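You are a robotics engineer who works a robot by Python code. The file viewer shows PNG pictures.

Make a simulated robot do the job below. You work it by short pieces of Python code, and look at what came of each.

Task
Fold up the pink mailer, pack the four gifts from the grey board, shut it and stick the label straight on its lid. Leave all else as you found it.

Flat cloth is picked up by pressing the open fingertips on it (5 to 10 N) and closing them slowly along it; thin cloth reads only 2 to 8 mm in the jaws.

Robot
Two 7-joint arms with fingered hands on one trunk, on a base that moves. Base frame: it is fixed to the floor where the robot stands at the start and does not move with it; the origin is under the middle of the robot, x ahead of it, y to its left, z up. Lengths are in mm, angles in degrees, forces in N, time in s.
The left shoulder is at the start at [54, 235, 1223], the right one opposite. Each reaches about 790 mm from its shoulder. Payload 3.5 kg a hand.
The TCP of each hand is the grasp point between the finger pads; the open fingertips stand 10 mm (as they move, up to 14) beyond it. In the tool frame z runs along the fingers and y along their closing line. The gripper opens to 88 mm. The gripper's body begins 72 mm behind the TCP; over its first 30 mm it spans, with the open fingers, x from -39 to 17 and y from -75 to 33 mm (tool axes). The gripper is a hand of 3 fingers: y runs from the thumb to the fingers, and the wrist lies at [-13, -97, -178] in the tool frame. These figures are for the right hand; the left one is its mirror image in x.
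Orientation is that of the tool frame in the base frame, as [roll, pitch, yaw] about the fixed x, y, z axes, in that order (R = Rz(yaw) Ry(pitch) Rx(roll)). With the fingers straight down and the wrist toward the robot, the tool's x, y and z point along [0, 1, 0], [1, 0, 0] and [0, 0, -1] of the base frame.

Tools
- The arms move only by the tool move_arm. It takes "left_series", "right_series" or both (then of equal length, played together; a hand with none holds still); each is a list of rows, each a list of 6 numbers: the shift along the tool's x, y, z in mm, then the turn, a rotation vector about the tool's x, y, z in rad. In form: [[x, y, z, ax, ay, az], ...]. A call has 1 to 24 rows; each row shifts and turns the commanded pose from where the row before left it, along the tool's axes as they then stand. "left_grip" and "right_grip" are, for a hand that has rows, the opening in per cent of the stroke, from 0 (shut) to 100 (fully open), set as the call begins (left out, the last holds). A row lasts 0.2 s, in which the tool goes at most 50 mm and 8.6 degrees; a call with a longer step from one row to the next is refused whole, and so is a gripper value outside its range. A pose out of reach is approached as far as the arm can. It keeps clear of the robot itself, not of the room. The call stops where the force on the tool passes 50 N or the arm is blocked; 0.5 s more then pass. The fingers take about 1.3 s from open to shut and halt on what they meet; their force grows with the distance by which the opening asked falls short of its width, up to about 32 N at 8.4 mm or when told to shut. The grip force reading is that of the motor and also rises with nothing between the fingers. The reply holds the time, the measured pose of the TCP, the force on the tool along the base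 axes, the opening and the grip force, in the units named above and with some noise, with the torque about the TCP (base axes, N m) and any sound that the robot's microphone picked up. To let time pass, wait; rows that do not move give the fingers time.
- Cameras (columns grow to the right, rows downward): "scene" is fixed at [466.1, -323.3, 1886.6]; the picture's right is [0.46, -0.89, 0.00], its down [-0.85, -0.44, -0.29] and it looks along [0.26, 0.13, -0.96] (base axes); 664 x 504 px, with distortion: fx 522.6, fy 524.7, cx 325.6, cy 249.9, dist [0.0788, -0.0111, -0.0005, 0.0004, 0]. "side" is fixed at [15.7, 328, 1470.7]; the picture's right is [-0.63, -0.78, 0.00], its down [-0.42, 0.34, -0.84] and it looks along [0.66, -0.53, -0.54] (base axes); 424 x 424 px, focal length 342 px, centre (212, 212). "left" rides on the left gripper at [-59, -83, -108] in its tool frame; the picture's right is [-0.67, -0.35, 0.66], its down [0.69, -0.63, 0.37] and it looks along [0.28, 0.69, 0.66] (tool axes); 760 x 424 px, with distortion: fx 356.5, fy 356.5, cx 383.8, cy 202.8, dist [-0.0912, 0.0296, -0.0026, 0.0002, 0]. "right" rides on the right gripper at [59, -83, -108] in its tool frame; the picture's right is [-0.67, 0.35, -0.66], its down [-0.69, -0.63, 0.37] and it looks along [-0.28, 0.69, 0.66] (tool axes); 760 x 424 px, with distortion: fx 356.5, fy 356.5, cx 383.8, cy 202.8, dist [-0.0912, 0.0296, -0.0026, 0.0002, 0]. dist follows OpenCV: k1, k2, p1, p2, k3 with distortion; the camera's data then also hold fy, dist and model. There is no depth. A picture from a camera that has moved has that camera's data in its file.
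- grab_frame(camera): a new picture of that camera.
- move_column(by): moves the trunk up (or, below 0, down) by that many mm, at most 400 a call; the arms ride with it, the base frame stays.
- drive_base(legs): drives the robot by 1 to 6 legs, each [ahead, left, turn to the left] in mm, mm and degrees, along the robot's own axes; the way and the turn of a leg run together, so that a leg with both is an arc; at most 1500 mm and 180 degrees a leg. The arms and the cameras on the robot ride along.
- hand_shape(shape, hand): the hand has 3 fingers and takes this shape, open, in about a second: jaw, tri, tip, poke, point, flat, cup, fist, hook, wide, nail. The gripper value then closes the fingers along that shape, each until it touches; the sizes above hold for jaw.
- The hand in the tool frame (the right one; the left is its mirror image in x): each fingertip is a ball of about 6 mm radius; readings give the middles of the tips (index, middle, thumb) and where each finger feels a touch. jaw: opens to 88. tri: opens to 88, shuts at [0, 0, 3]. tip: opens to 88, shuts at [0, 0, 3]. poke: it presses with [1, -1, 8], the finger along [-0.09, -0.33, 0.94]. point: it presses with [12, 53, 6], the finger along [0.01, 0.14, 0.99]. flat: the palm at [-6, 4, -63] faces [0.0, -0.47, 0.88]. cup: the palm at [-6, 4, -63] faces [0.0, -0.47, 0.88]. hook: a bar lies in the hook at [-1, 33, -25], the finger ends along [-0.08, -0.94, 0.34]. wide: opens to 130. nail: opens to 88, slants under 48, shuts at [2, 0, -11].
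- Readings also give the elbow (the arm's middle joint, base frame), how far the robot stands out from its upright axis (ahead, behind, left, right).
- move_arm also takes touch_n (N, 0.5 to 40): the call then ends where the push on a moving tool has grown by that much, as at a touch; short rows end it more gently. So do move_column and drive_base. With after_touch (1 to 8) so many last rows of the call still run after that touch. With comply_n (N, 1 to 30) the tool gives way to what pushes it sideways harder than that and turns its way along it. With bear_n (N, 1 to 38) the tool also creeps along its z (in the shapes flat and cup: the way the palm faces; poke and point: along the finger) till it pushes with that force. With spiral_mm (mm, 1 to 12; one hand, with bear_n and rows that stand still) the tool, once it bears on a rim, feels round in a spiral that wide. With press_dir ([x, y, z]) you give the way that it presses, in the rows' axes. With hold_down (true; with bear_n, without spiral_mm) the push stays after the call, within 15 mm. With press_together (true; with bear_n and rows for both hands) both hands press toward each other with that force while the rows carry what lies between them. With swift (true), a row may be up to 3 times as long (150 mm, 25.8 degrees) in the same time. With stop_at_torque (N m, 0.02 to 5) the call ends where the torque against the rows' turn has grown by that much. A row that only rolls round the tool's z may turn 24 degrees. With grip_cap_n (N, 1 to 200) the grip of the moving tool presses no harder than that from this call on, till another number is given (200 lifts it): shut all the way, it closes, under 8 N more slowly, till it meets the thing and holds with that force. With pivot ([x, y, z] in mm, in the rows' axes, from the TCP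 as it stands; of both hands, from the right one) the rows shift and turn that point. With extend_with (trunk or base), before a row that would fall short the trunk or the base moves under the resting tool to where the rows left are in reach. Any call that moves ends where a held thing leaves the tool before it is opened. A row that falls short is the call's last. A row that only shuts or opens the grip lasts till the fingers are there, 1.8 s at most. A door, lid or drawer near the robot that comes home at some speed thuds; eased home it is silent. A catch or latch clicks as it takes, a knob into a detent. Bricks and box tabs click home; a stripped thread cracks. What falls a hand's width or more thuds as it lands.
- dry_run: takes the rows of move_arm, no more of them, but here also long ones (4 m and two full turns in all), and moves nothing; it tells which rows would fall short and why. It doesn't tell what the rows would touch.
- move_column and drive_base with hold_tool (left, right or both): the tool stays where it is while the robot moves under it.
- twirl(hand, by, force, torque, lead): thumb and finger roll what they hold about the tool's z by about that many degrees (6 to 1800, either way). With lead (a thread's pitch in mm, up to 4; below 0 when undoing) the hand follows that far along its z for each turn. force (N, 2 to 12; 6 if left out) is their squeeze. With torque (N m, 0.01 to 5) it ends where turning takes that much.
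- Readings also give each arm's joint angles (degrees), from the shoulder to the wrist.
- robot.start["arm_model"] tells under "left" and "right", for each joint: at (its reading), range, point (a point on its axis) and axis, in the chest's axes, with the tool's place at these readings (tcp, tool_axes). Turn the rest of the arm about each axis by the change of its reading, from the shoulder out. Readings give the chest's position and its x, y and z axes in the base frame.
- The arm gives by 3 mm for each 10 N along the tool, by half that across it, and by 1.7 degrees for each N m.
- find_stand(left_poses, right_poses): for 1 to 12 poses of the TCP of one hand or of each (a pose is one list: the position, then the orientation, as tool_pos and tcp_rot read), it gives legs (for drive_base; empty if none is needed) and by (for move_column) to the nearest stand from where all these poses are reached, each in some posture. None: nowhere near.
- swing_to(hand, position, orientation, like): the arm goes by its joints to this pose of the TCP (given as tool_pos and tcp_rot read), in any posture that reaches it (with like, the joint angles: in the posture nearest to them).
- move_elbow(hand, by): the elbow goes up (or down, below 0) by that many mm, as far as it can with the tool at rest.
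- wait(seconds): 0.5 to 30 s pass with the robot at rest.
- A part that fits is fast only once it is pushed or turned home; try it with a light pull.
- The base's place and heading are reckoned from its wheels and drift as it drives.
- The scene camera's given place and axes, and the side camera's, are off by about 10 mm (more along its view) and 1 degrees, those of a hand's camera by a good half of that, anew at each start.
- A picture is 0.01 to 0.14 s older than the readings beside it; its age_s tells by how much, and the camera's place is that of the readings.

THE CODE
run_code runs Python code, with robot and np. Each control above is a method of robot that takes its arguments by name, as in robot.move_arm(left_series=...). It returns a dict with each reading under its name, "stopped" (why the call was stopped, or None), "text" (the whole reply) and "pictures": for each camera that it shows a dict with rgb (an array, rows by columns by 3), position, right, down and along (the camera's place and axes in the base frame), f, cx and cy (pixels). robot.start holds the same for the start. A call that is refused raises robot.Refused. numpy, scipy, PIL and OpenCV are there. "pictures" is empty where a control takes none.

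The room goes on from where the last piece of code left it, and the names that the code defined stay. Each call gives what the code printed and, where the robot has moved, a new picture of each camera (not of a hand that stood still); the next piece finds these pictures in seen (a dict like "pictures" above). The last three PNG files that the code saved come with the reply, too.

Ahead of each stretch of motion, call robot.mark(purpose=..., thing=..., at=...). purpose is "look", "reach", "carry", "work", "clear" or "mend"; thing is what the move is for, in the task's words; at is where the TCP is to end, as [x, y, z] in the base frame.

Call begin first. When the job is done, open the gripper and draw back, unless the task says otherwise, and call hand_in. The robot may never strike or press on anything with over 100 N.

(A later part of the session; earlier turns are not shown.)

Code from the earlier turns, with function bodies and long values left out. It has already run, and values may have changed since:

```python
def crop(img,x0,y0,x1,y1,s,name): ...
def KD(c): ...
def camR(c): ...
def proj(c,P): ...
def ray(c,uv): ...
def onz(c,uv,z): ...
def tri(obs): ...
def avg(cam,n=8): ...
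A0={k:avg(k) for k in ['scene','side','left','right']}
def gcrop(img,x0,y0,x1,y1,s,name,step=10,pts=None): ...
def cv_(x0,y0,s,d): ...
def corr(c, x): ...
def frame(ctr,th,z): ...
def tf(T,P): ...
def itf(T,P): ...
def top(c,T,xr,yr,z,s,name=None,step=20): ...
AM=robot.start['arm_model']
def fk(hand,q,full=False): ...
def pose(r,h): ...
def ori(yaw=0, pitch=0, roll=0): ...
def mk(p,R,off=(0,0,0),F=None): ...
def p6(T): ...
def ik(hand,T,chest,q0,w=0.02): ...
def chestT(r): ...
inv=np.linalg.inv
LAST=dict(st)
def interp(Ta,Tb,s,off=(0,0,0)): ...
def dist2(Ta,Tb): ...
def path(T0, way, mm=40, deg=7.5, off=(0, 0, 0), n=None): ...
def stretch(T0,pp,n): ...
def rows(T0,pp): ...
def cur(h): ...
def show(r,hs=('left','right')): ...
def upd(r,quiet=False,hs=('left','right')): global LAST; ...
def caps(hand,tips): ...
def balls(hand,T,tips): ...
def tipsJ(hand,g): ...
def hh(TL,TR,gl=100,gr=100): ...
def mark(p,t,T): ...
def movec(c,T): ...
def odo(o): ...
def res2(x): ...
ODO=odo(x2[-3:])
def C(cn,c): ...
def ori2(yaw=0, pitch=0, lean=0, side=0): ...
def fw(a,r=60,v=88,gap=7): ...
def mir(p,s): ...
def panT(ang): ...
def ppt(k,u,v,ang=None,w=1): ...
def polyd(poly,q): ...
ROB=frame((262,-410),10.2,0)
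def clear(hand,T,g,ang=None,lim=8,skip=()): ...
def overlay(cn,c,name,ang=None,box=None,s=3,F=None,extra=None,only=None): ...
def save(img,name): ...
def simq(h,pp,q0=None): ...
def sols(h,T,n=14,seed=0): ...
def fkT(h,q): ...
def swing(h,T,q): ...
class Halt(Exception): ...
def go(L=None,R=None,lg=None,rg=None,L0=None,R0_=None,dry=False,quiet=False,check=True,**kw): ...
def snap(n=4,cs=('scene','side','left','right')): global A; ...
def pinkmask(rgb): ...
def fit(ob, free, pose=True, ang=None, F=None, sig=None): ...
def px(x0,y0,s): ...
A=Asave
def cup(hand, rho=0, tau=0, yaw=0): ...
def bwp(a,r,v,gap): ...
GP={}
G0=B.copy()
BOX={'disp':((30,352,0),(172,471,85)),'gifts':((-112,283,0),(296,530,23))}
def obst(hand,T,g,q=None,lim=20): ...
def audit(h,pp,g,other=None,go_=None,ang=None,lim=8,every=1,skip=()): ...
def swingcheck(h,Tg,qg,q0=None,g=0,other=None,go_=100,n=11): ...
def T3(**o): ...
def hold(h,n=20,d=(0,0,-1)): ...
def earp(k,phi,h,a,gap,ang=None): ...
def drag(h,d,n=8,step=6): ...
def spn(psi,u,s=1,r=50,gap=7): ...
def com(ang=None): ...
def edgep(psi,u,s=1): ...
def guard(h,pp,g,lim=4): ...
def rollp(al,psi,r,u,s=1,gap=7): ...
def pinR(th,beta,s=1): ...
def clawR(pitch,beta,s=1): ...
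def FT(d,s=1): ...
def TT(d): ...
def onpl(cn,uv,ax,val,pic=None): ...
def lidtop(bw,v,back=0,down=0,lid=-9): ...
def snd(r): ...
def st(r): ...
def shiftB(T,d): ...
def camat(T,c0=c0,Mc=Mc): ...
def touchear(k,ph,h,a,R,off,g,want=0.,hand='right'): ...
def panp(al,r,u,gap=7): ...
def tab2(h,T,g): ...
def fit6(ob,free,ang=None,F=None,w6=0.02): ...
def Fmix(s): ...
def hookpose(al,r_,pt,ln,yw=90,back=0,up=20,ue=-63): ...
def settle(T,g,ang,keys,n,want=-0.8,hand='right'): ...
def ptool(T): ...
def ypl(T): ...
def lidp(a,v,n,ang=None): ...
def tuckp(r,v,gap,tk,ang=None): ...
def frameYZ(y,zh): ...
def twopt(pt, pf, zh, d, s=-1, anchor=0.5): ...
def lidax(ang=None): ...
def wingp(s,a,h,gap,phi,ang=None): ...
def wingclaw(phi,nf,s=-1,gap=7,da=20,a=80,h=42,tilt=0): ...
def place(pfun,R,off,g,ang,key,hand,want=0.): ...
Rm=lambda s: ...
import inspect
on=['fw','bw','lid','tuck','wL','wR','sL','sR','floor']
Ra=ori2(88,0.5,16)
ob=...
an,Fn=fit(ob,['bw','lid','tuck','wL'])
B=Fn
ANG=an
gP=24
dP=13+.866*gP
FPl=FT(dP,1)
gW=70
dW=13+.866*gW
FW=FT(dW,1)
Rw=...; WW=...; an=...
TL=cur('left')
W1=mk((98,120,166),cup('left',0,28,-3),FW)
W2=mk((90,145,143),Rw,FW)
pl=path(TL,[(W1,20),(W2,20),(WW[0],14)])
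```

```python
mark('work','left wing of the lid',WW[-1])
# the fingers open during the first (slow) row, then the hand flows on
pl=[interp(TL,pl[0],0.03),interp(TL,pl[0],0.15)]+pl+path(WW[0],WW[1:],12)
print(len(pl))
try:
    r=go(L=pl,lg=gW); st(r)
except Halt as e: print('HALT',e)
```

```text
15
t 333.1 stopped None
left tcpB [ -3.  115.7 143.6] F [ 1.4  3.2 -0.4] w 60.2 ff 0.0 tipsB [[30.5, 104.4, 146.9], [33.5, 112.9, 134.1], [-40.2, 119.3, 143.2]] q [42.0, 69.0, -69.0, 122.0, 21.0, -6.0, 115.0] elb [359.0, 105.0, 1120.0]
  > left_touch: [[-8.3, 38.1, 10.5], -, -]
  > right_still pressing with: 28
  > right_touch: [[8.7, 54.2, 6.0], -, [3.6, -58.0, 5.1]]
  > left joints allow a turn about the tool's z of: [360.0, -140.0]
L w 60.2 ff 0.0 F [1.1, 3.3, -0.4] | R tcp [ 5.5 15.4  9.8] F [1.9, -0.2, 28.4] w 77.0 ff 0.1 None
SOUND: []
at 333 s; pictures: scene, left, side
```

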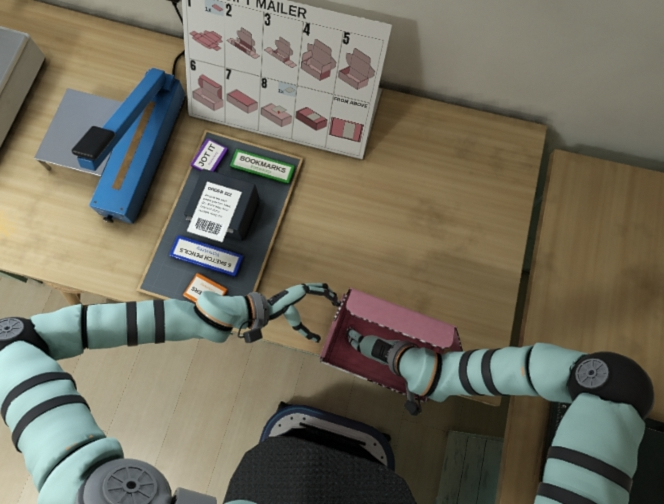

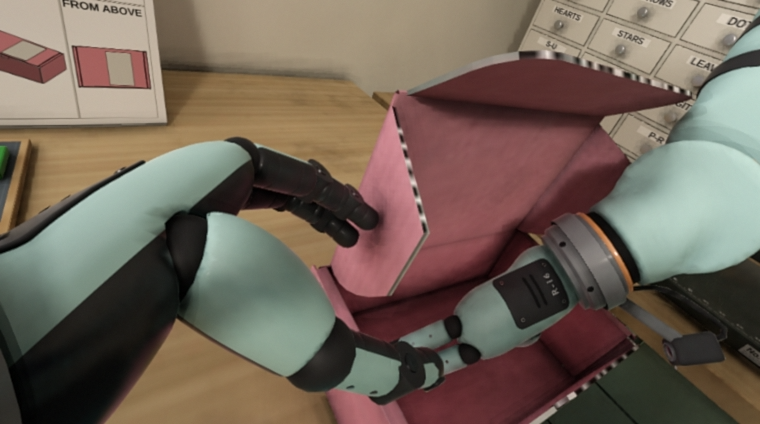

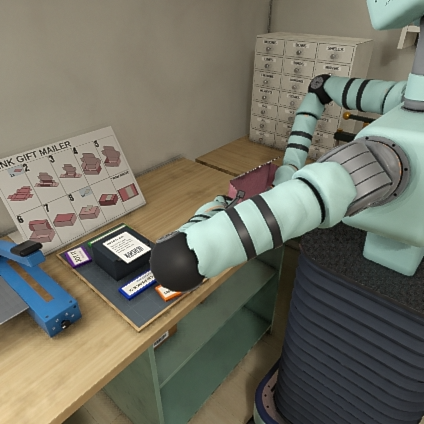

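```python
snap(4)
print({k:np.round(v,1).tolist() if not isinstance(v,dict) else v for k,v in GP.items()})
print(BOX); print(np.round(ROB,3)); print(np.round(ODO,3))
print(LAST['text'])
gcrop(A['scene']['rgb'],130,120,320,320,5,'a.png')
gcrop(A0['side']['rgb'],50,210,220,340,6,'b.png')
gcrop(A['scene']['rgb'],180,0,400,160,5,'c.png')
```

```text
{'labBL': [776.8, 94.3, 884.4], 'labBR': [789.4, 18.5, 883.9], 'labFR': [676.7, 0.8, 882.1], 'labFL': [664.7, 76.4, 882.1], 'penBL': [656.3, 108.6, 816.4], 'penBR': [675.2, -26.9, 821.0], 'penFR': [640.9, -32.4, 820.2], 'penFL': [621.4, 102.1, 818.5], 'stiBL': [601.7, 34.3, 815.0], 'stiBR': [599.0, -33.9, 814.9], 'stiFR': [557.8, -32.6, 819.3], 'stiFL': [560.8, 35.3, 818.2], 'bokBL': [890.7, 96.3, 819.3], 'bokBR': [913.4, -29.3, 815.9], 'bokFR': [877.5, -35.0, 821.6], 'jotBL': [887.4, 168.2, 820.0], 'jotBR': [887.1, 127.1, 817.7], 'jotFL': [819.4, 168.5, 816.8], 'disFRtop': [712.4, -11.9, 881.7], 'disBRtop': [818.1, 4.4, 881.6], 'disFLtop': [694.8, 101.1, 880.3], 'disFRbot': [713.1, -13.3, 812.7], 'brdBR': [951.3, -40.3, 804.4]}
{'disp': ((30, 352, 0), (172, 471, 85)), 'gifts': ((-112, 283, 0), (296, 530, 23))}
[[ 9.84e-01 -1.77e-01  0.00e+00  2.62e+02]
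 [ 1.77e-01  9.84e-01  0.00e+00 -4.10e+02]
 [ 0.00e+00  0.00e+00  1.00e+00  0.00e+00]
 [ 0.00e+00  0.00e+00  0.00e+00  1.00e+00]]
[[ 1.    -0.001  0.     0.221]
 [ 0.001  1.     0.    -0.836]
 [ 0.     0.     1.     0.   ]
 [ 0.     0.     0.     1.   ]]
t: 333.1
left_tool_pos: [622.1, -263.4, 944.1]
left_tcp_rot: [-179.9, 62.1, 88.2]
left_contact_force: [1.1, 3.3, -0.4]
left_moment: [0.04, 0.04, 0.13]
left_gripper_width: 60.2
left_finger_force: 0.0
left_shape: jaw
left_fingertips: [[-6.0, 34.7, 4.3], [9.4, 36.5, 2.5], [-0.3, -37.4, 1.5]]
left_touch: [[-8.3, 38.1, 10.5], -, -]
left_joint angles: [41.5, 69.0, -68.9, 122.4, 20.8, -5.7, 114.8]
left_elbow: [358.9, 105.3, 1120.3]
right_tool_pos: [640.8, -362.3, 810.3]
right_tcp_rot: [178.6, 16.4, -175.1]
right_contact_force: [1.9, -0.2, 28.4]
right_still pressing with: 28
right_moment: [0.08, 0.15, 0.02]
right_gripper_width: 77.0
right_finger_force: 0.1
right_shape: jaw
right_fingertips: [[4.5, 48.7, 2.0], [-9.0, 50.2, 3.0], [0.0, -51.3, -0.6]]
right_touch: [[8.7, 54.2, 6.0], -, [3.6, -58.0, 5.1]]
right_joint angles: [91.8, 32.9, -126.5, 109.6, -2.8, -29.5, 91.2]
right_elbow: [664.5, -636.3, 1208.0]
left joints allow a turn about the tool's z of: [360.0, -140.0]
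trunk travel left (down, up): [-284.0, 171.0]
robot x, y, heading: [262.0, -410.4, 10.2]
stands out: [445.0, 261.0, 559.0, 359.0]
chest position: [257.6, -409.9, 1207.8]
chest axes: [[0.9804, 0.1803, -0.0797], [-0.1809, 0.9835, -0.0012], [0.0781, 0.0156, 0.9968]]
at 337 s; pictures: a.png, b.png, c.png
```

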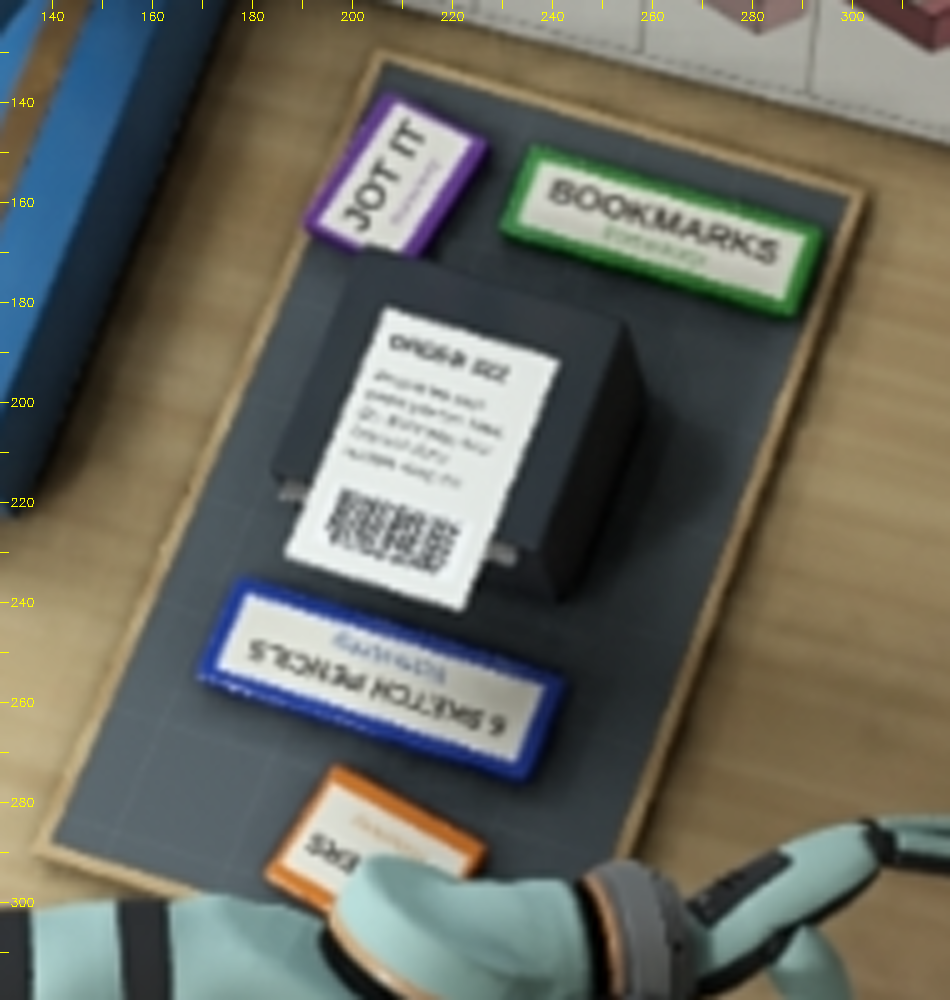

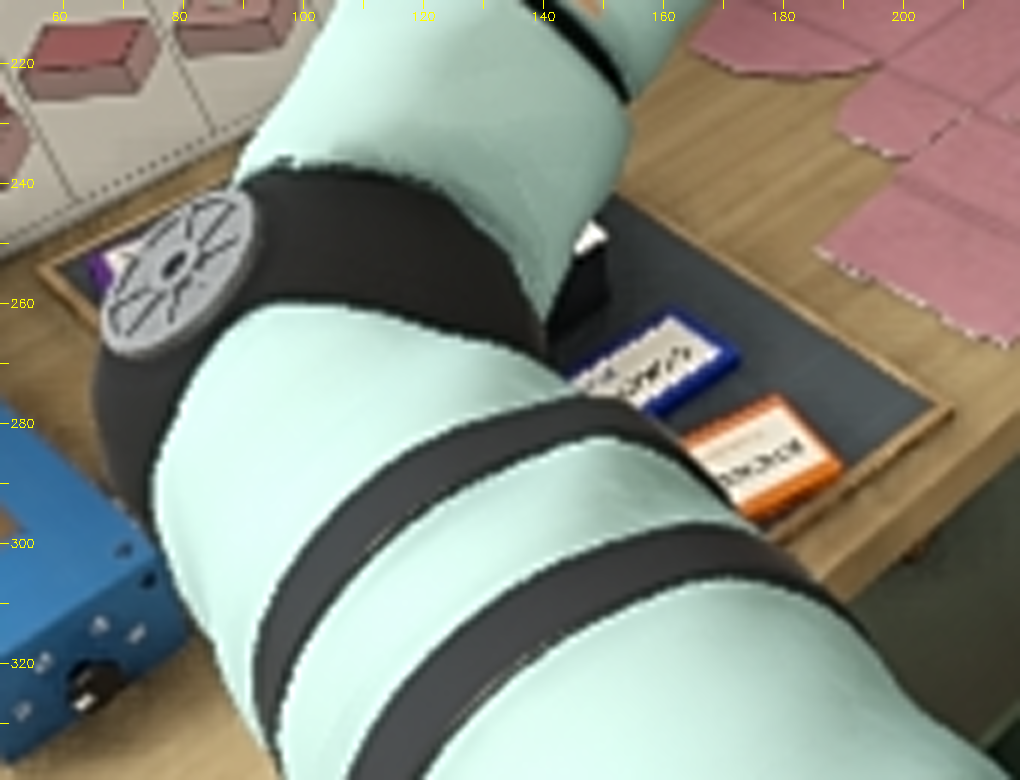

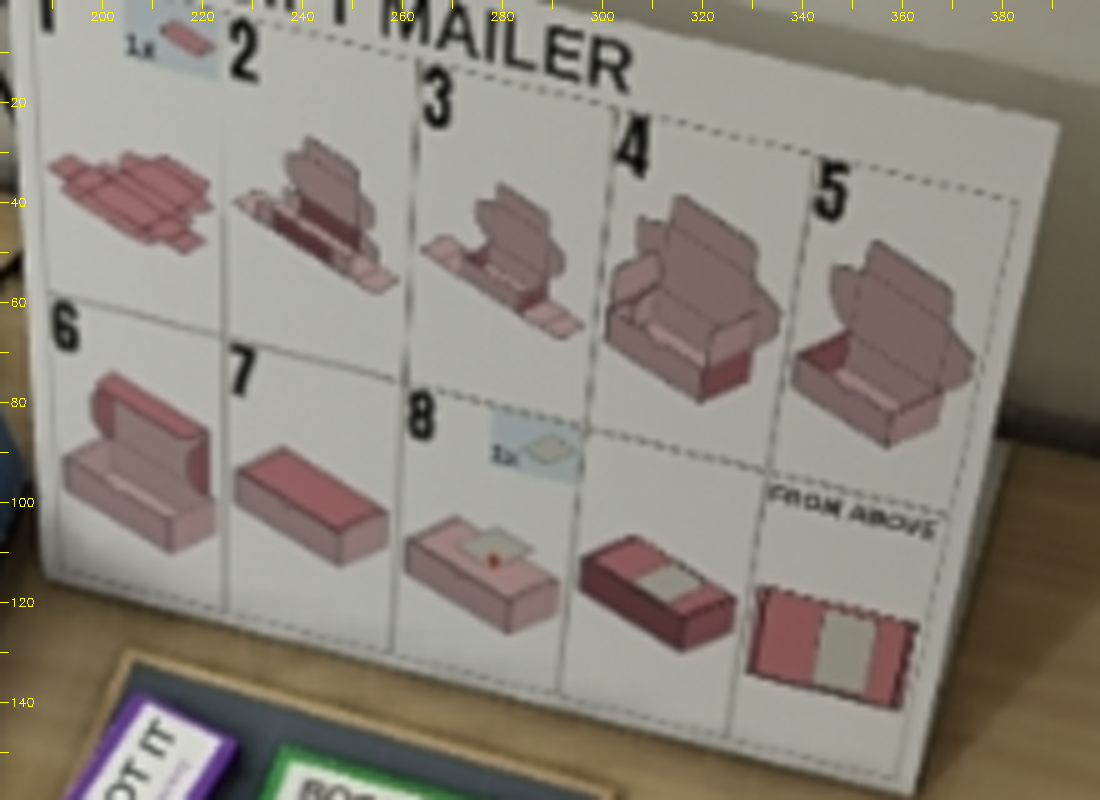

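```python
def gmk(u,v,z,yaw,pitch=0,lean=0,side=0): return mk((u,v,z-G0[2,3]),ori2(yaw,pitch,lean,side),F=G0)
print(G0[2,3])
cen={'pen':np.mean([GP[k] for k in ('penBL','penBR','penFR','penFL')],0),'sti':np.mean([GP[k] for k in ('stiBL','stiBR','stiFR','stiFL')],0),'bok':(np.array(GP['bokBL'])+GP['bokFR'])/2,'jot':(np.array(GP['jotBR'])+GP['jotFL'])/2}
print({k:np.round(itf(G0,v)).tolist() for k,v in cen.items()}, np.round(itf(G0,ROB[:3,3])), np.round(itf(G0,B[:3,3])))
for k in GP: print(k,np.round(itf(G0,np.array(GP[k]))).tolist(),end='; ')
Gp=gmk(9,465,816,-2,side=8); Gb=gmk(246,360,816,0); Gs=gmk(-64,389,816,-12); Gj=gmk(230,488,816,-100,lean=8); Gj2=gmk(230,488,816,80,lean=8); Gj3=gmk(232,488,816,-10)
Pl=gmk(0,90,815,0)
f=lambda Ts:[[float(x) for x in p6(T)] for T in Ts]
for nm,Ts in [('pen,sti,box',[Gp,Gs,Pl]),('bok',[Gb,Pl]),('jot-100',[Gj,Gb,Pl]),('jot80',[Gj2,Gb,Pl]),('jot-10',[Gj3,Gb,Pl]),('all-100',[Gp,Gs,Gj,Gb,Pl]),('all80',[Gp,Gs,Gj2,Gb,Pl])]:
    r=robot.find_stand(left_poses=f(Ts)); print(nm,r['text'])
print({k:robot.start[k] for k in robot.start if k in('stands out','chest position','chest axes')})
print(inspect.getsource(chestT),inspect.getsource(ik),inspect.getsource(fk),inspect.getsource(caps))
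```

```text
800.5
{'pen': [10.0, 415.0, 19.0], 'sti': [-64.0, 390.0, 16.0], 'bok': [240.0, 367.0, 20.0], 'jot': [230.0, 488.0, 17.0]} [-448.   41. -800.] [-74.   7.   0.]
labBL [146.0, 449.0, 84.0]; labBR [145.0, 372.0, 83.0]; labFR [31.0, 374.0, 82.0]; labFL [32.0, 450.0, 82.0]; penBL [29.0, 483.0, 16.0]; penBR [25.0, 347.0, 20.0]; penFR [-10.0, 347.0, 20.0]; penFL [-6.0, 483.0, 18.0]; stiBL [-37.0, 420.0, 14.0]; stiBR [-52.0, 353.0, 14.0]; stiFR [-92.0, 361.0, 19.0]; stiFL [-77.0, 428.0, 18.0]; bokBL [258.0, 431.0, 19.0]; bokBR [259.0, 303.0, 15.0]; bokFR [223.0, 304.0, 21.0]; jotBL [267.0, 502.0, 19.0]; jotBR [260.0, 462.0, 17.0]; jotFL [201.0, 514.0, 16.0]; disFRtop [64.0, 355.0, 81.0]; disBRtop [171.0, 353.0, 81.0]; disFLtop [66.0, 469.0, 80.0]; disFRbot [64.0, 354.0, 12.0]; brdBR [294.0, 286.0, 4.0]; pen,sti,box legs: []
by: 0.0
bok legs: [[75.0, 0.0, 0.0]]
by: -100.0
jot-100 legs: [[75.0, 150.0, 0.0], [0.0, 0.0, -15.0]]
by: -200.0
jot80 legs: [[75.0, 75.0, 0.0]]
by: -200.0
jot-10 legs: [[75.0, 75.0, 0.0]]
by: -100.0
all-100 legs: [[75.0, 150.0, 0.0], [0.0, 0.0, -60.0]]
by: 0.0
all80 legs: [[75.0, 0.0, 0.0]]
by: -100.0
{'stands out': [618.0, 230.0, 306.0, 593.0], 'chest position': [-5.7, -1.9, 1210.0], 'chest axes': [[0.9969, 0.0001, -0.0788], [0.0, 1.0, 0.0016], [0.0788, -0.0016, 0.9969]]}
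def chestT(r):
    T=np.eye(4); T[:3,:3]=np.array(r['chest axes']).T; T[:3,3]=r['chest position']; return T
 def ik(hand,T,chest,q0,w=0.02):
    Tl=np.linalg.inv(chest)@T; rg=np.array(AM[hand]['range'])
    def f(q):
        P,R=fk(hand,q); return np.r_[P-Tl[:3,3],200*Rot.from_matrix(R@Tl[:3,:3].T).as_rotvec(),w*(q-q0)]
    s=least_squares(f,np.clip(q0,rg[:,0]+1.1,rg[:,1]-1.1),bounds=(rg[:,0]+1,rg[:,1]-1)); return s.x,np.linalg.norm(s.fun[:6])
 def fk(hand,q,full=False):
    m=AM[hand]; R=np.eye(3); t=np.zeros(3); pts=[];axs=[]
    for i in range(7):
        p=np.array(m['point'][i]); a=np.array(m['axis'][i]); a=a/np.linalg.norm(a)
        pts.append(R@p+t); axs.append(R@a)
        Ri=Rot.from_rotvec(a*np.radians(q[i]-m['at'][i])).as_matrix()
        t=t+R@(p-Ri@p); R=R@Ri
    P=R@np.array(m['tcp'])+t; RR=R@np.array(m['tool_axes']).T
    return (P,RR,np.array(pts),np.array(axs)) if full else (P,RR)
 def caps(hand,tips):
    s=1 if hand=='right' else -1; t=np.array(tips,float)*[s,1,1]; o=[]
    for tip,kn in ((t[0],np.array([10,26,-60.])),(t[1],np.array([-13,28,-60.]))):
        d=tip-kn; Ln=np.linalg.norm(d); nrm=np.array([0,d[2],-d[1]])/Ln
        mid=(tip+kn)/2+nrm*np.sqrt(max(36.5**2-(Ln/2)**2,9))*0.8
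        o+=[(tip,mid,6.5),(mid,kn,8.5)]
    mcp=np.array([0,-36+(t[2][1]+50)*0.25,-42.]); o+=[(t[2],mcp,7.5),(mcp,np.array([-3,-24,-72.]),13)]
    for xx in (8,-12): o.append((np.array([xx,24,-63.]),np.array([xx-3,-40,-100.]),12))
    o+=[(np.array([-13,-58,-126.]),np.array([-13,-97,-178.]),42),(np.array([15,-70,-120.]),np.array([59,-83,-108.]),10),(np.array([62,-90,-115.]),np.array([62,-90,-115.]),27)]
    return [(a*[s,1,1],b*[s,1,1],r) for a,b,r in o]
at 339 s; pictures: scene, side
```

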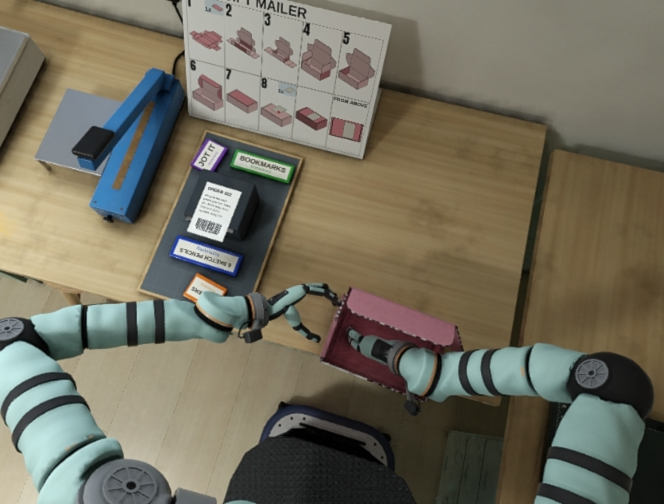

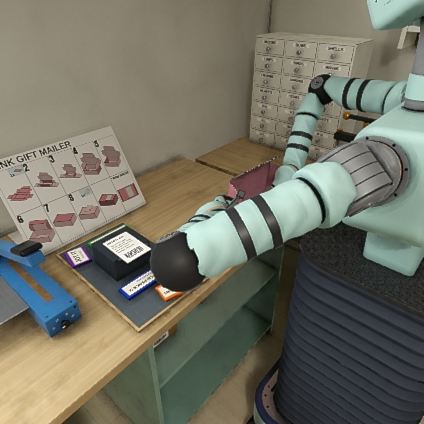

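```python
import copy
B_now,ROB_now,LAST_now=B.copy(),ROB.copy(),LAST
def future(du,dv,bu,bv):
    global B,ROB,LAST
    M=np.eye(4); M[:3,3]=ROB_now[:3,:3]@[du,dv,0]
    ROB=M@ROB_now; B=G0@frame((bu,bv),0,0)
    LAST=dict(LAST_now); LAST['chest position']=list(np.array(LAST_now['chest position'])+M[:3,3])
def back():
    global B,ROB,LAST
    B,ROB,LAST=B_now,ROB_now,LAST_now
def best(h,T,q0=None):
    s=sols(h,T,8)
    if not s: return None
    return sorted(s,key=lambda t:-t[2])[0]
ANG={**ANG,'wL':52,'wR':53}
future(55,100,75,115)
print(AM['left']['range'],AM['right']['range'])
q=np.array(LAST['left_joint angles'])
for nm,T,g in [('pen',Gp,70),('box',mk((0,50,13),ori2(0,0,0,8)),60),('bok',Gb,75),('box',mk((0,0,26),ori2(0)),60),('sti',Gs,85),('box',mk((0,40,40),ori2(0)),70),('jot80',Gj2,85),('jot-10',Gj3,100),('box',mk((0,-40,40),ori2(0)),70)]:
    pp=path(cur('left'),[T],60,15); qq=simq('left',pp,q)[-1]
    print(nm,qq,clear('left',T,g,lim=8),obst('left',T,g,qq[0],12))
back()
```

```text
[[-66.0, 170.0], [-23.0, 147.0], [-147.0, 147.0], [2.0, 144.0], [-164.0, 164.0], [-164.0, 164.0], [-172.0, 172.0]] [[-66.0, 170.0], [-23.0, 147.0], [-147.0, 147.0], [2.0, 144.0], [-164.0, 164.0], [-164.0, 164.0], [-172.0, 172.0]]
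pen ([45, 82, -83, 115, 24, -36, 101], np.float64(0.0), [-316, 548, 374]) [('table', 'midD', 5.0)] [('disp', 'palm1', -12), ('gifts', 'thD', -8)]
box ([61, 31, -82, 97, 44, -79, 118], np.float64(0.0), [-168, 353, 269]) [('floor', 'midD', 0.3), ('table', 'midD', 2.3)] []
bok ([76, 38, -100, 59, 67, -36, 74], np.float64(0.0), [-142, 369, 347]) [('table', 'idxD', 6.0)] [('gifts', 'thD', -8)]
box ([66, 19, -82, 89, 53, -92, 120], np.float64(0.0), [-151, 286, 275]) [] []
sti ([41, 76, -84, 132, 21, -63, 104], np.float64(0.0), [-310, 540, 341]) [('table', 'idxD', 6.0)] [('gifts', 'thD', -8)]
box ([67, 27, -83, 97, 54, -92, 121], np.float64(0.0), [-149, 326, 290]) [] []
jot80 ([62, 31, -63, 43, 59, -92, 143], np.float64(0.0), [-159, 353, 285]) [('table', 'thD', 5.0)] [('gifts', 'thD', -8)]
jot-10 ([88, 41, -146, 54, 40, 10, 99], np.float64(0.0), [-137, 378, 397]) [('table', 'idxD', 6.0)] [('gifts', 'thD', -8)]
box ([69, 13, -81, 83, 56, -94, 120], np.float64(0.0), [-148, 248, 280]) [] []
at 339 s; pictures: none, as the robot has not moved
```

```python
def AN(th,tk=104,ph=92,bw=90): return {**ANG,'bw':bw,'lid':180-bw-th,'tuck':tk,'wL':ph,'wR':ph}
def clawE(h,an,af=104,hf=22,r=36,vt=45,tilt=0,d=None):
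    s=1 if h=='left' else -1
    pf=wingp(s,af,hf,7,an['wL' if s>0 else 'wR'],an); pt=tuckp(r,s*vt,7,an['tuck'],an)
    dd,nn=lidax(an); y=(pf-pt)/np.linalg.norm(pf-pt)
    z=np.cross(y,nn); z*= -np.sign(z@dd); z/=np.linalg.norm(z)
    x=np.cross(y,z); x*=np.sign(x@nn)
    zh=z*np.cos(np.radians(tilt))+x*np.sin(np.radians(tilt))
    d=np.linalg.norm(pf-pt) if d is None else d
    return twopt(pt,pf,zh,d,s,1.0),(d-13)/0.866
future(55,100,75,115)
qL=np.array([69, 13, -81, 83, 56, -94, 120.]); qR=np.array(LAST['right_joint angles'])
for h in ('left','right'):
    T,g=clawE(h,AN(84)); print(h,g,ypl(T))
    for s_ in sols(h,T,12): print('  ',s_)
back()
```

```text
left 59.521372134984965 [ 78.  -21.5  10.7]
   ([-137, 310, 311], [69, 25, -53, 93, 163, 155, -101], 1)
   ([-137, 310, 311], [69, 25, -53, 93, 163, 155, -101], 1)
   ([-137, 310, 311], [69, 25, -52, 93, 163, 155, -101], 1)
   ([-137, 310, 311], [69, 25, -52, 93, 163, 155, -101], 1)
   ([-137, 310, 311], [69, 25, -53, 93, 163, 155, -101], 1)
   ([-119, 321, 428], [91, 34, -83, 94, -142, 112, -59], 21)
   ([-132, 274, 530], [114, 31, -113, 93, -107, 80, -43], 34)
   ([-148, 235, 566], [124, 25, -127, 93, -90, 65, -41], 20)
right 59.521372134984965 [282.  -21.5  10.7]
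   ([-150, -303, 305], [64, 34, -48, 101, 163, 155, -105], 1)
   ([-150, -303, 305], [64, 34, -48, 101, 163, 155, -105], 1)
   ([-150, -303, 305], [64, 34, -48, 101, 163, 155, -105], 1)
   ([-150, -303, 305], [64, 34, -48, 101, 163, 155, -105], 1)
   ([-150, -303, 305], [64, 34, -48, 101, 163, 155, -105], 1)
   ([-131, -317, 425], [87, 45, -80, 102, -144, 112, -62], 19)
   ([-137, -266, 538], [114, 42, -115, 101, -110, 77, -43], 31)
   ([-152, -212, 584], [126, 33, -133, 101, -91, 58, -39], 14)
at 339 s; pictures: none, as the robot has not moved
```

```python
def clawF(h,an,af=104,hf=20,r=30,vt=62,tilt=0,d=None):
    s=1 if h=='left' else -1
    pt=wingp(s,af,hf,7,an['wL' if s>0 else 'wR'],an); pf=tuckp(r,s*vt,7,an['tuck'],an)
    dd,nn=lidax(an); y=(pf-pt)/np.linalg.norm(pf-pt)
    z=np.cross(y,nn); z*= -np.sign(z@dd); z/=np.linalg.norm(z)
    x=np.cross(y,z); x*=np.sign(x@nn)
    zh=z*np.cos(np.radians(tilt))+x*np.sin(np.radians(tilt))
    d=np.linalg.norm(pf-pt) if d is None else d
    return twopt(pt,pf,zh,d,s,0.0),(d-13)/0.866
future(55,100,75,115)
for nm,fn,tl in (('E',clawE,(-15,0,10,20,25,30)),('F',clawF,(0,0,10,20,25,30))):
  for h in ('left','right'):
    q=qL if h=='left' else qR
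    T0=mk((0,-40,40),ori2(0)) if h=='left' else mk((5,15,14),Ra)
    for th,tilt in zip((84,70,55,40,28,20),tl):
        an=AN(th); T,g=fn(h,an,tilt=tilt)
        qq=simq(h,path(T0,[T],60,12),q)[-1]; q=qq[0]; T0=T
        print(nm,h,th,round(g),ypl(T),qq,clear(h,T,g,an,lim=4),obst(h,T,g,qq[0],15))
back()
```

```text
E left 84 60 [ 83.8 -23.8  24.7] ([39, -14, -15, 103, 43, -161, 171], np.float64(0.0), [-260, 169, 175]) [('tuck', 'thD', -0.4), ('wL', 'idxD', -1.5)] []
E left 70 60 [ 78.  -21.5  24.7] ([34, -12, -21, 107, 43, -163, 169], np.float64(0.0), [-279, 177, 159]) [('tuck', 'thD', -0.9), ('wL', 'idxD', -2.2)] []
E left 55 60 [ 74.5 -19.2  30. ] ([29, -5, -33, 113, 38, -156, 171], np.float64(0.0), [-295, 216, 140]) [('tuck', 'thD', -1.3), ('wL', 'idxD', -2.6)] []
E left 40 60 [ 71.4 -16.3  35.1] ([25, 2, -43, 114, 28, -147, 171], np.float64(0.0), [-310, 247, 129]) [('tuck', 'thD', -1.6), ('wL', 'idxD', -3.0)] []
E left 28 60 [ 70.1 -14.6  42. ] ([22, 6, -51, 113, 13, -136, 171], np.float64(0.0), [-325, 269, 122]) [('tuck', 'thD', -1.8), ('wL', 'idxD', -3.1)] []
E left 20 60 [ 68.9 -12.8  44.8] ([20, 7, -54, 110, 5, -131, 171], np.float64(0.0), [-335, 273, 118]) [('tuck', 'thD', -2.0), ('oL', 'midD', 1.6), ('sL', 'midD', 1.6), ('iL', 'midD', 3.0), ('wL', 'idxD', -3.2)] []
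E right 84 60 [276.2 -23.8  24.7] ([35, -9, -9, 110, 47, -163, 166], np.float64(0.0), [-263, -137, 162]) [('tuck', 'thD', -0.4), ('wR', 'idxD', -1.5)] []
E right 70 60 [-78.  -21.5  24.7] ([30, -8, -15, 115, 45, -163, 162], np.float64(0.0), [-284, -146, 147]) [('tuck', 'thD', -0.9), ('wR', 'idxD', -2.2)] []
E right 55 60 [-74.5 -19.2  30. ] ([24, 2, -27, 121, 41, -155, 165], np.float64(0.0), [-304, -197, 130]) [('tuck', 'thD', -1.3), ('wR', 'idxD', -2.6)] []
E right 40 60 [-71.4 -16.3  35.1] ([22, 11, -39, 123, 33, -146, 170], np.float64(0.0), [-314, -243, 127]) [('tuck', 'thD', -1.6), ('wR', 'idxD', -3.0)] []
E right 28 60 [-70.1 -14.6  42. ] ([19, 17, -48, 122, 18, -135, 171], np.float64(0.0), [-329, -269, 126]) [('tuck', 'thD', -1.8), ('wR', 'idxD', -3.1)] []
E right 20 60 [-68.9 -12.8  44.8] ([18, 17, -51, 119, 9, -129, 171], np.float64(0.0), [-340, -273, 124]) [('tuck', 'thD', -2.0), ('oR', 'midD', 1.6), ('sR', 'midD', 1.6), ('iR', 'midD', 3.0), ('wR', 'idxD', -3.2)] []
F left 84 42 [259.3  30.5  12.2] ([92, 50, -108, 81, -4, 54, 41], np.float64(0.0), [-147, 401, 442]) [('tuck', 'midD', -2.5), ('wL', 'thD', -1.5)] []
F left 70 42 [259.3  30.5  26.2] ([87, 57, -103, 96, -3, 35, 32], np.float64(0.0), [-168, 436, 433]) [('tuck', 'midD', -2.5), ('wL', 'thD', -1.5)] []
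F left 55 42 [254.4  28.4  32.3] ([87, 58, -105, 103, -6, 28, 30], np.float64(0.0), [-170, 440, 433]) [('tuck', 'midD', -3.8), ('wL', 'thD', -1.5)] []
F left 40 42 [249.8  25.6  37.9] ([87, 57, -108, 108, -8, 18, 29], np.float64(0.0), [-169, 438, 431]) [('tuck', 'midD', -5.0), ('wL', 'thD', -1.5)] []
F left 28 42 [247.7  23.8  45.1] ([84, 57, -108, 112, -10, 6, 26], np.float64(0.0), [-170, 440, 415]) [('tuck', 'midD', -5.5), ('wL', 'thD', -1.5)] []
F left 20 42 [245.8  21.8  48. ] ([83, 55, -110, 113, -10, 0, 26], np.float64(0.0), [-166, 434, 409]) [('tuck', 'midD', -6.0), ('wL', 'thD', -1.5)] []
F right 84 42 [100.7  30.5  12.2] ([83, 59, -98, 82, -19, 60, 44], np.float64(0.0), [-169, -386, 423]) [('tuck', 'midD', -2.5), ('wR', 'thD', -1.5)] []
F right 70 42 [100.7  30.5  26.2] ([78, 66, -94, 97, -18, 44, 36], np.float64(0.0), [-197, -418, 418]) [('tuck', 'midD', -2.5), ('wR', 'thD', -1.5)] []
F right 55 42 [105.6  28.4  32.3] ([77, 68, -96, 103, -21, 36, 34], np.float64(0.0), [-203, -424, 420]) [('tuck', 'midD', -3.8), ('wR', 'thD', -1.5)] []
F right 40 42 [110.2  25.6  37.9] ([78, 68, -100, 109, -25, 27, 34], np.float64(0.0), [-203, -425, 420]) [('tuck', 'midD', -5.0), ('wR', 'thD', -1.5)] []
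F right 28 42 [112.3  23.8  45.1] ([75, 68, -101, 113, -27, 16, 32], np.float64(0.0), [-206, -427, 410]) [('tuck', 'midD', -5.5), ('wR', 'thD', -1.5)] []
F right 20 42 [114.2  21.8  48. ] ([76, 66, -105, 114, -28, 8, 32], np.float64(0.0), [-201, -422, 407]) [('tuck', 'midD', -6.0), ('wR', 'thD', -1.5)] []
at 339 s; pictures: none, as the robot has not moved
```

```python
BOX={'disp':((62,352,0),(172,471,82.5)),'label':((30,372,79),(147,451,85.5))}
future(55,100,75,115)
for v,side,g in [(470,8,62),(466,10,62),(462,14,62),(474,6,62),(470,12,62)]:
    T=gmk(9.5,v,816,-2,side=side)
    ups=[obst('left',G0@frame((0,0),0,dz)@inv(G0)@T,g,None,30) for dz in (0,30,60)]
    print(v,side,ups,np.round(tf(inv(G0)@T,tipsJ('left',g)),1).tolist())
back()
Lpre=gmk(-5-55,478-100,935,-2,side=10)
TL=cur('left')
pl=path(TL,[(shiftB(TL,(3,22,2)),12),(interp(shiftB(TL,(5,70,8)),Lpre,0.0),30),Lpre],42,8)
audit('left',pl,70,cur('right'),100,lim=6)
```

```text
470 8 [[('disp', 'idxP', 0), ('label', 'palm1', 7)], [('disp', 'idxP', 0), ('label', 'idxP', 6)], [('disp', 'idxD', 9), ('label', 'idxD', 6)]] [[42.7, 463.5, 13.4], [43.1, 477.3, 11.4], [-23.8, 470.9, 13.4]]
466 10 [[('disp', 'idxP', 0), ('label', 'palm1', 5)], [('disp', 'idxP', 0), ('label', 'idxP', 3)], [('disp', 'midD', 9), ('label', 'idxD', 2)]] [[42.7, 459.4, 13.6], [43.1, 473.2, 11.2], [-23.8, 466.8, 13.3]]
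462 14 [[('disp', 'idxP', 0), ('label', 'palm1', 6)], [('disp', 'idxP', 0), ('label', 'idxP', 1)], [('disp', 'midD', 8), ('label', 'idxD', -1)]] [[42.7, 455.3, 14.1], [43.1, 468.9, 10.7], [-23.8, 462.6, 13.3]]
474 6 [[('disp', 'idxP', 0), ('label', 'palm1', 9)], [('disp', 'idxP', 0), ('label', 'idxP', 9)], [('disp', 'idxD', 9), ('label', 'idxD', 10)]] [[42.7, 467.6, 13.2], [43.1, 481.5, 11.7], [-23.8, 474.9, 13.4]]
470 12 [[('disp', 'idxP', 0), ('label', 'palm1', 11)], [('disp', 'idxP', 0), ('label', 'idxP', 8)], [('disp', 'idxD', 9), ('label', 'idxD', 7)]] [[42.7, 463.4, 13.8], [43.1, 477.0, 10.9], [-23.8, 470.7, 13.3]]
0 [-1, 127, 145] [('wL', 'idxD', -5.8)] [] (92, 'midD', 'palm2') [42, 70, -70, 122, 21, -4, 115] 0.0 [-231, 517, 325]
1 [0, 138, 146] [('wL', 'idxD', 0.4)] [] (102, 'midD', 'midP') [43, 72, -70, 121, 20, -1, 114] 0.0 [-234, 521, 334]
2 [1, 162, 149] [] [] (121, 'midD', 'midP') [44, 76, -72, 120, 19, 4, 114] 0.0 [-241, 529, 352]
3 [2, 186, 152] [] [] (141, 'midD', 'midP') [45, 79, -74, 119, 18, 10, 114] 0.0 [-249, 534, 368]
4 [0, 212, 149] [] [] (161, 'idxD', 'midP') [51, 84, -80, 121, 17, 6, 115] 0.0 [-255, 539, 398]
5 [-2, 239, 147] [] [] (181, 'idxD', 'midP') [60, 89, -89, 123, 17, 1, 116] 0.0 [-259, 540, 427]
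6 [-4, 265, 144] [] [] (203, 'idxD', 'midP') [71, 92, -101, 125, 19, -3, 115] 0.0 [-263, 539, 453]
7 [-6, 291, 142] [] [] (226, 'idxD', 'midP') [82, 94, -113, 126, 24, -8, 110] 0.0 [-268, 537, 473]
8 [-8, 318, 139] [] [] (250, 'idxD', 'midP') [89, 96, -120, 128, 30, -15, 104] 0.0 [-275, 536, 485]
9 [-11, 344, 137] [] [] (275, 'idxD', 'midP') [92, 98, -123, 129, 34, -22, 99] 0.0 [-283, 537, 491]
10 [-13, 371, 134] [] [] (300, 'idxD', 'midP') [94, 99, -124, 129, 35, -29, 98] 0.0 [-290, 537, 493]
at 339 s; pictures: none, as the robot has not moved
```

```python
Lpre=gmk(-8-55,482-100,935,-2,side=12)
pl=path(TL,[(shiftB(TL,(3,22,2)),12),(shiftB(TL,(5,60,6)),40),Lpre],48,8.3)
guard('left',pl,70)
mark('clear','left wing of the lid',Lpre)
r=go(L=pl,lg=60)
# plan of the drag
TR=cur('right'); Bt=G0@frame((75,115),0.5,0)
Tg=Bt@inv(B)@TR
mid=G0@frame((-20,22),-2.5,0)@inv(B)@TR
pr=path(TR,[(mid,15),(Tg,20)])
print(len(pr),simq('right',pr)[-1]); go(R=pr,dry=True)
print(np.degrees(np.arctan2(B[1,0],B[0,0])))
```

```text
t 342.4 stopped None
left tcpB [-12.1 374.4 134.1] F [-0.  -1.2  0.5] w 54.1 ff 0.1 tipsB [[20.8, 369.2, 131.5], [19.5, 383.2, 129.1], [-45.1, 372.7, 130.8]] q [97.0, 100.0, -129.0, 128.0, 35.0, -24.0, 95.0] elb [287.0, 122.0, 1297.0]
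  > right_still pressing with: 28
  > right_touch: [[7.9, 53.4, 5.1], -, [2.8, -57.0, 4.0]]
  > left joints allow a turn about the tool's z of: [20.0, -70.0]
11 ([90, 10, -122, 56, -11, 13, 85], np.float64(0.0), [-18, -144, 368])
every row is in reach
right fingertips at the last pose, as now bent (base frame): [[756.0, -186.0, 796.0], [769.0, -181.0, 799.0], [777.0, -282.0, 798.0]]
5.874698280964642
at 343 s; pictures: scene, left, side
```

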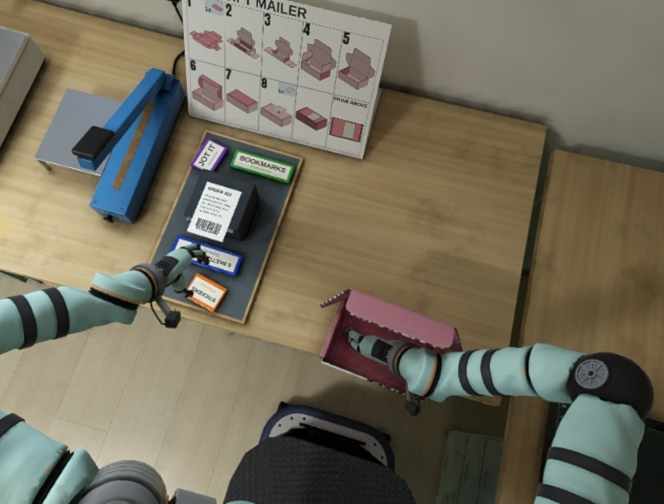

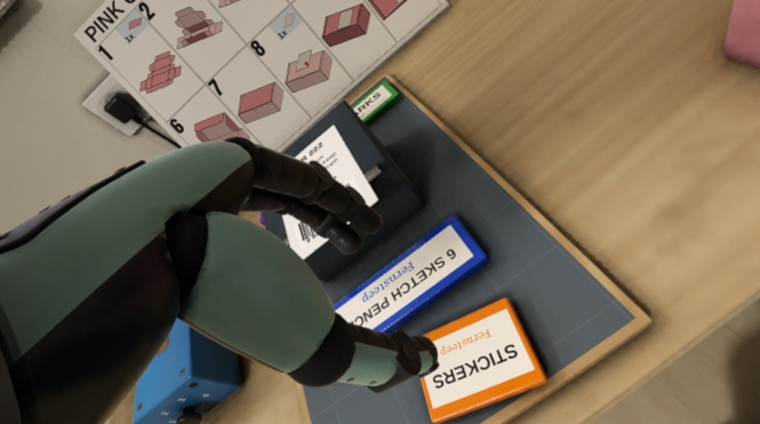

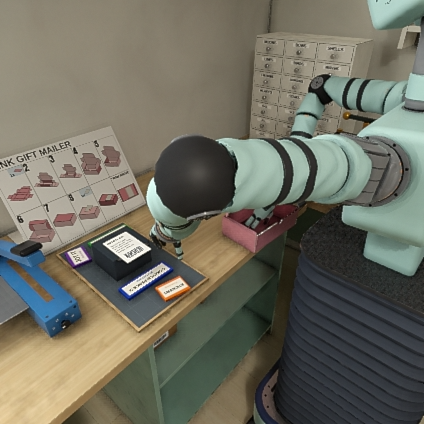

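```python
mark('carry','pink mailer (slide it fully onto the table)',Tg)
pd=[float(v) for v in TR[:3,:3].T@np.array([0,0,-1.])]
pr=[TR]+path(TR,[(interp(TR,mid,0.15),9),(mid,16),(interp(mid,Tg,0.9),20),(Tg,8)])
r=go(R=pr,bear_n=10,press_dir=pd)
snap(4); A_pre=dict(A)
```

```text
t 346.1 stopped None
right tcpB [145.7 132.5  11.6] F [-2.  -3.6 12. ] w 80.2 ff 0.0 tipsB [[140.1, 174.8, 7.1], [152.2, 183.2, 12.8], [149.4, 81.3, 8.4]] q [91.0, 11.0, -123.0, 58.0, -6.0, 12.0, 83.0] elb [639.0, -526.0, 1175.0]
  > right_touch: [[8.6, 46.6, 8.6], -, [1.7, -52.0, 6.6]]
  > right joints allow a turn about the tool's z of: [130.0, -30.0]
at 348 s; pictures: scene, right, side
```

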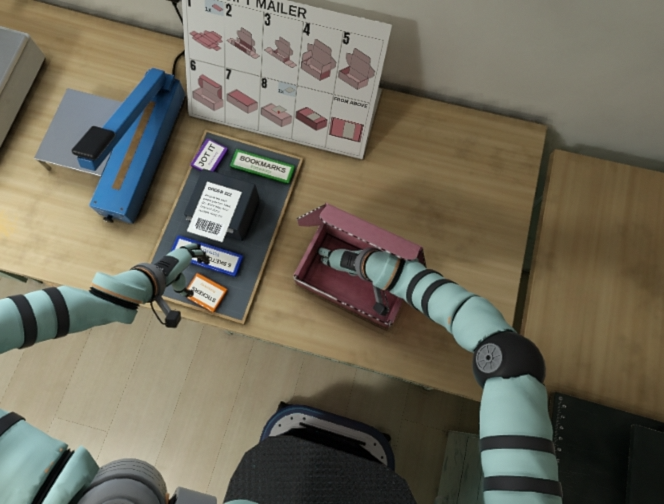

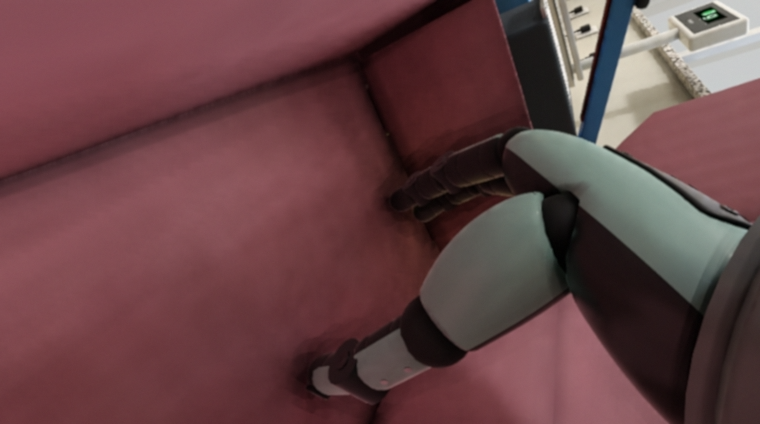

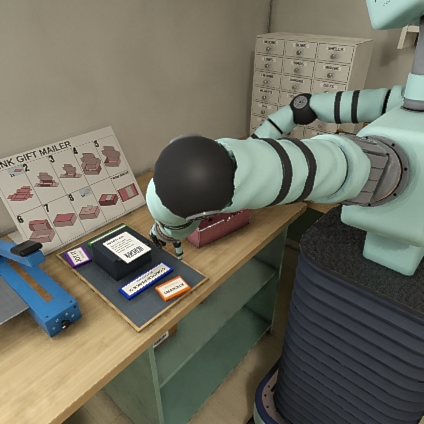

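```python
gcrop(A['scene']['rgb'],280,190,440,340,6,'a.png')
gcrop(A['side']['rgb'],170,190,270,260,8,'b.png')
```

```text
at 348 s; pictures: a.png, b.png
```

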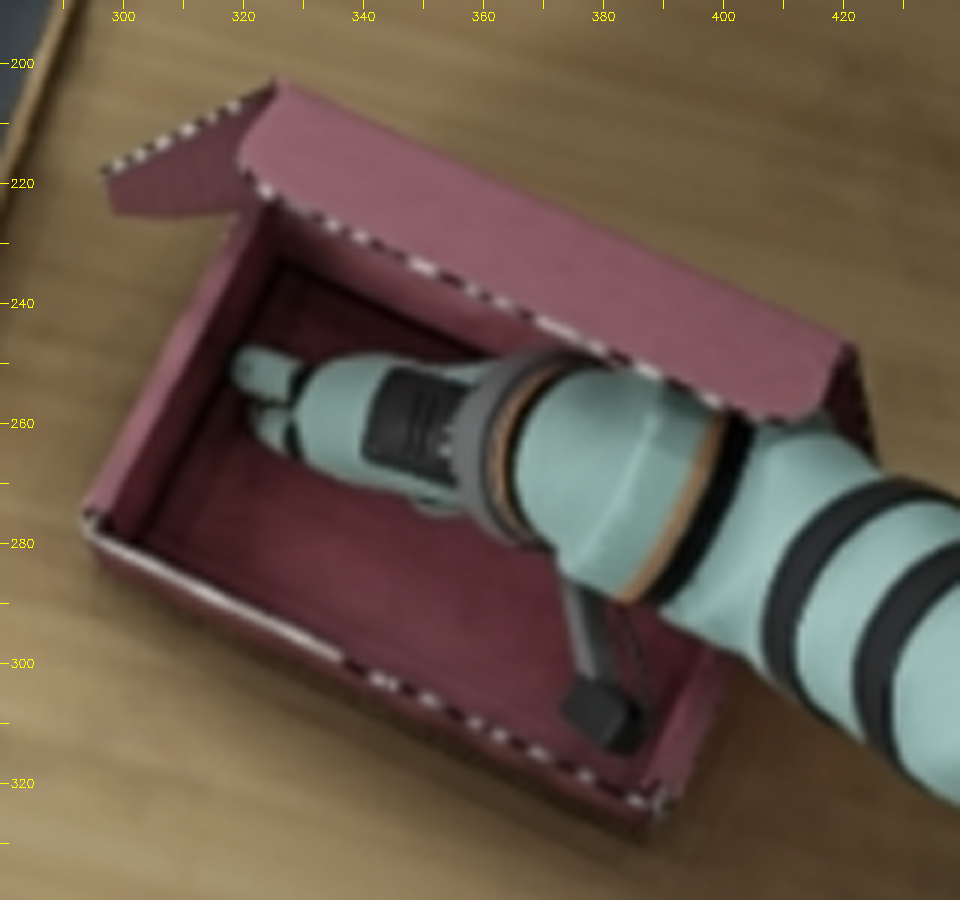

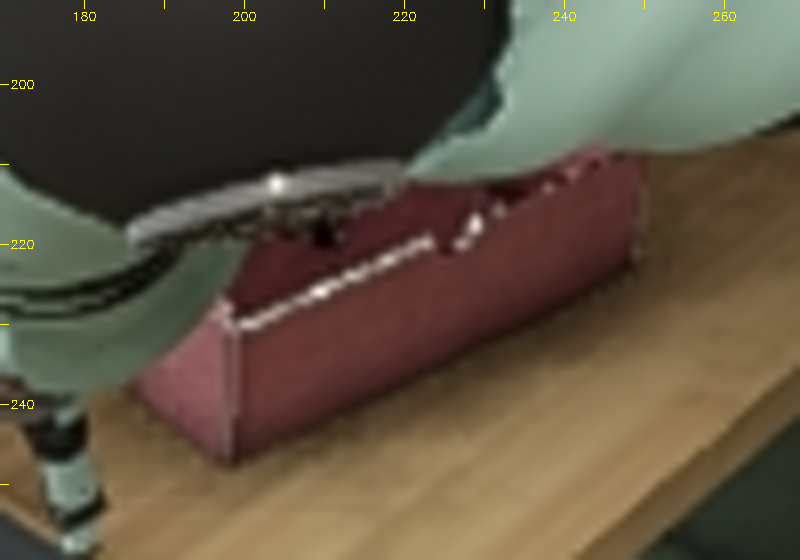

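```python
ob=[('scene','fw',(-135,104),(294.5,277)),('scene','fw',(-135,-104),(388,324)),('scene','wL',(236,157),(297,218)),('scene','wL',(192,157),(298.5,225)),('scene','lid',(264,97,0),(325.5,203)),('scene','lid',(264,-97,0),(421,246.5)),('scene','tuck',(326,76),(324,221)),('scene','tuck',(326,-76),(405,258)),('scene','floor',(-67,-105,0),(387,329)),
('side','floor',(-67.5,107,0),(198,247.5)),('side','floor',(-67.5,-107,0),(249,222.5)),('side','fw',(-135,104),(199,230)),('right','floor',(-64.5,100,2),(358,59))]
an,Fn=fit(ob,['bw','lid','tuck','wL','fw'],F=G0@frame((55,100),-6,0))
B=Fn; ANG=an
print('B in G0',np.round(itf(G0,B[:3,3]),1),np.degrees(np.arctan2(B[1,0],B[0,0])))
overlay('scene',A['scene'],'a.png',box=(280,190,440,340),s=6,only=on)
overlay('right',A['right'],'b.png',s=2,only=on)
print(np.round(itf(B,cur('right')[:3,3]),1),ypl(cur('right')),clear('right',cur('right'),100,lim=25))
```

```text
shift [ 3.6 -0.9 -3.9] {'bw': np.float64(90.9), 'lid': np.float64(5.2), 'tuck': np.float64(41.5), 'wL': np.float64(48.3), 'fw': np.float64(84.3)} res [[-0.6, 0.2], [0.3, -0.4], [-0.6, 0.7], [-0.0, -0.4], [0.0, -0.9], [1.8, 0.8], [0.6, -0.3], [-0.0, 0.5], [-1.3, -2.3], [-0.4, 0.3], [-0.8, 0.5], [0.1, 0.0], [-1.5, 0.0]]
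B in G0 [58.5 98.8  0. ] 0.07963804160997486
[17.1 33.8 11.6] [98.4  4.3 16. ] [('floor', 'thD', -1.4), ('fw', 'cam', 8.4), ('lid', 'wrist', 9.7), ('tuck', 'wrist', 4.0), ('eFL', 'idxD', 17.5), ('eBL', 'midD', 13.0), ('oL', 'midD', 15.0), ('sL', 'midP', 20.2), ('iL', 'midD', 9.0), ('eFR', 'cam', 19.6), ('oR', 'cam', 18.7), ('sR', 'cam', 14.4), ('iR', 'cam', 14.4), ('wR', 'wrist', 10.2), ('table', 'thD', 0.6)]
at 348 s; pictures: a.png, b.png
```

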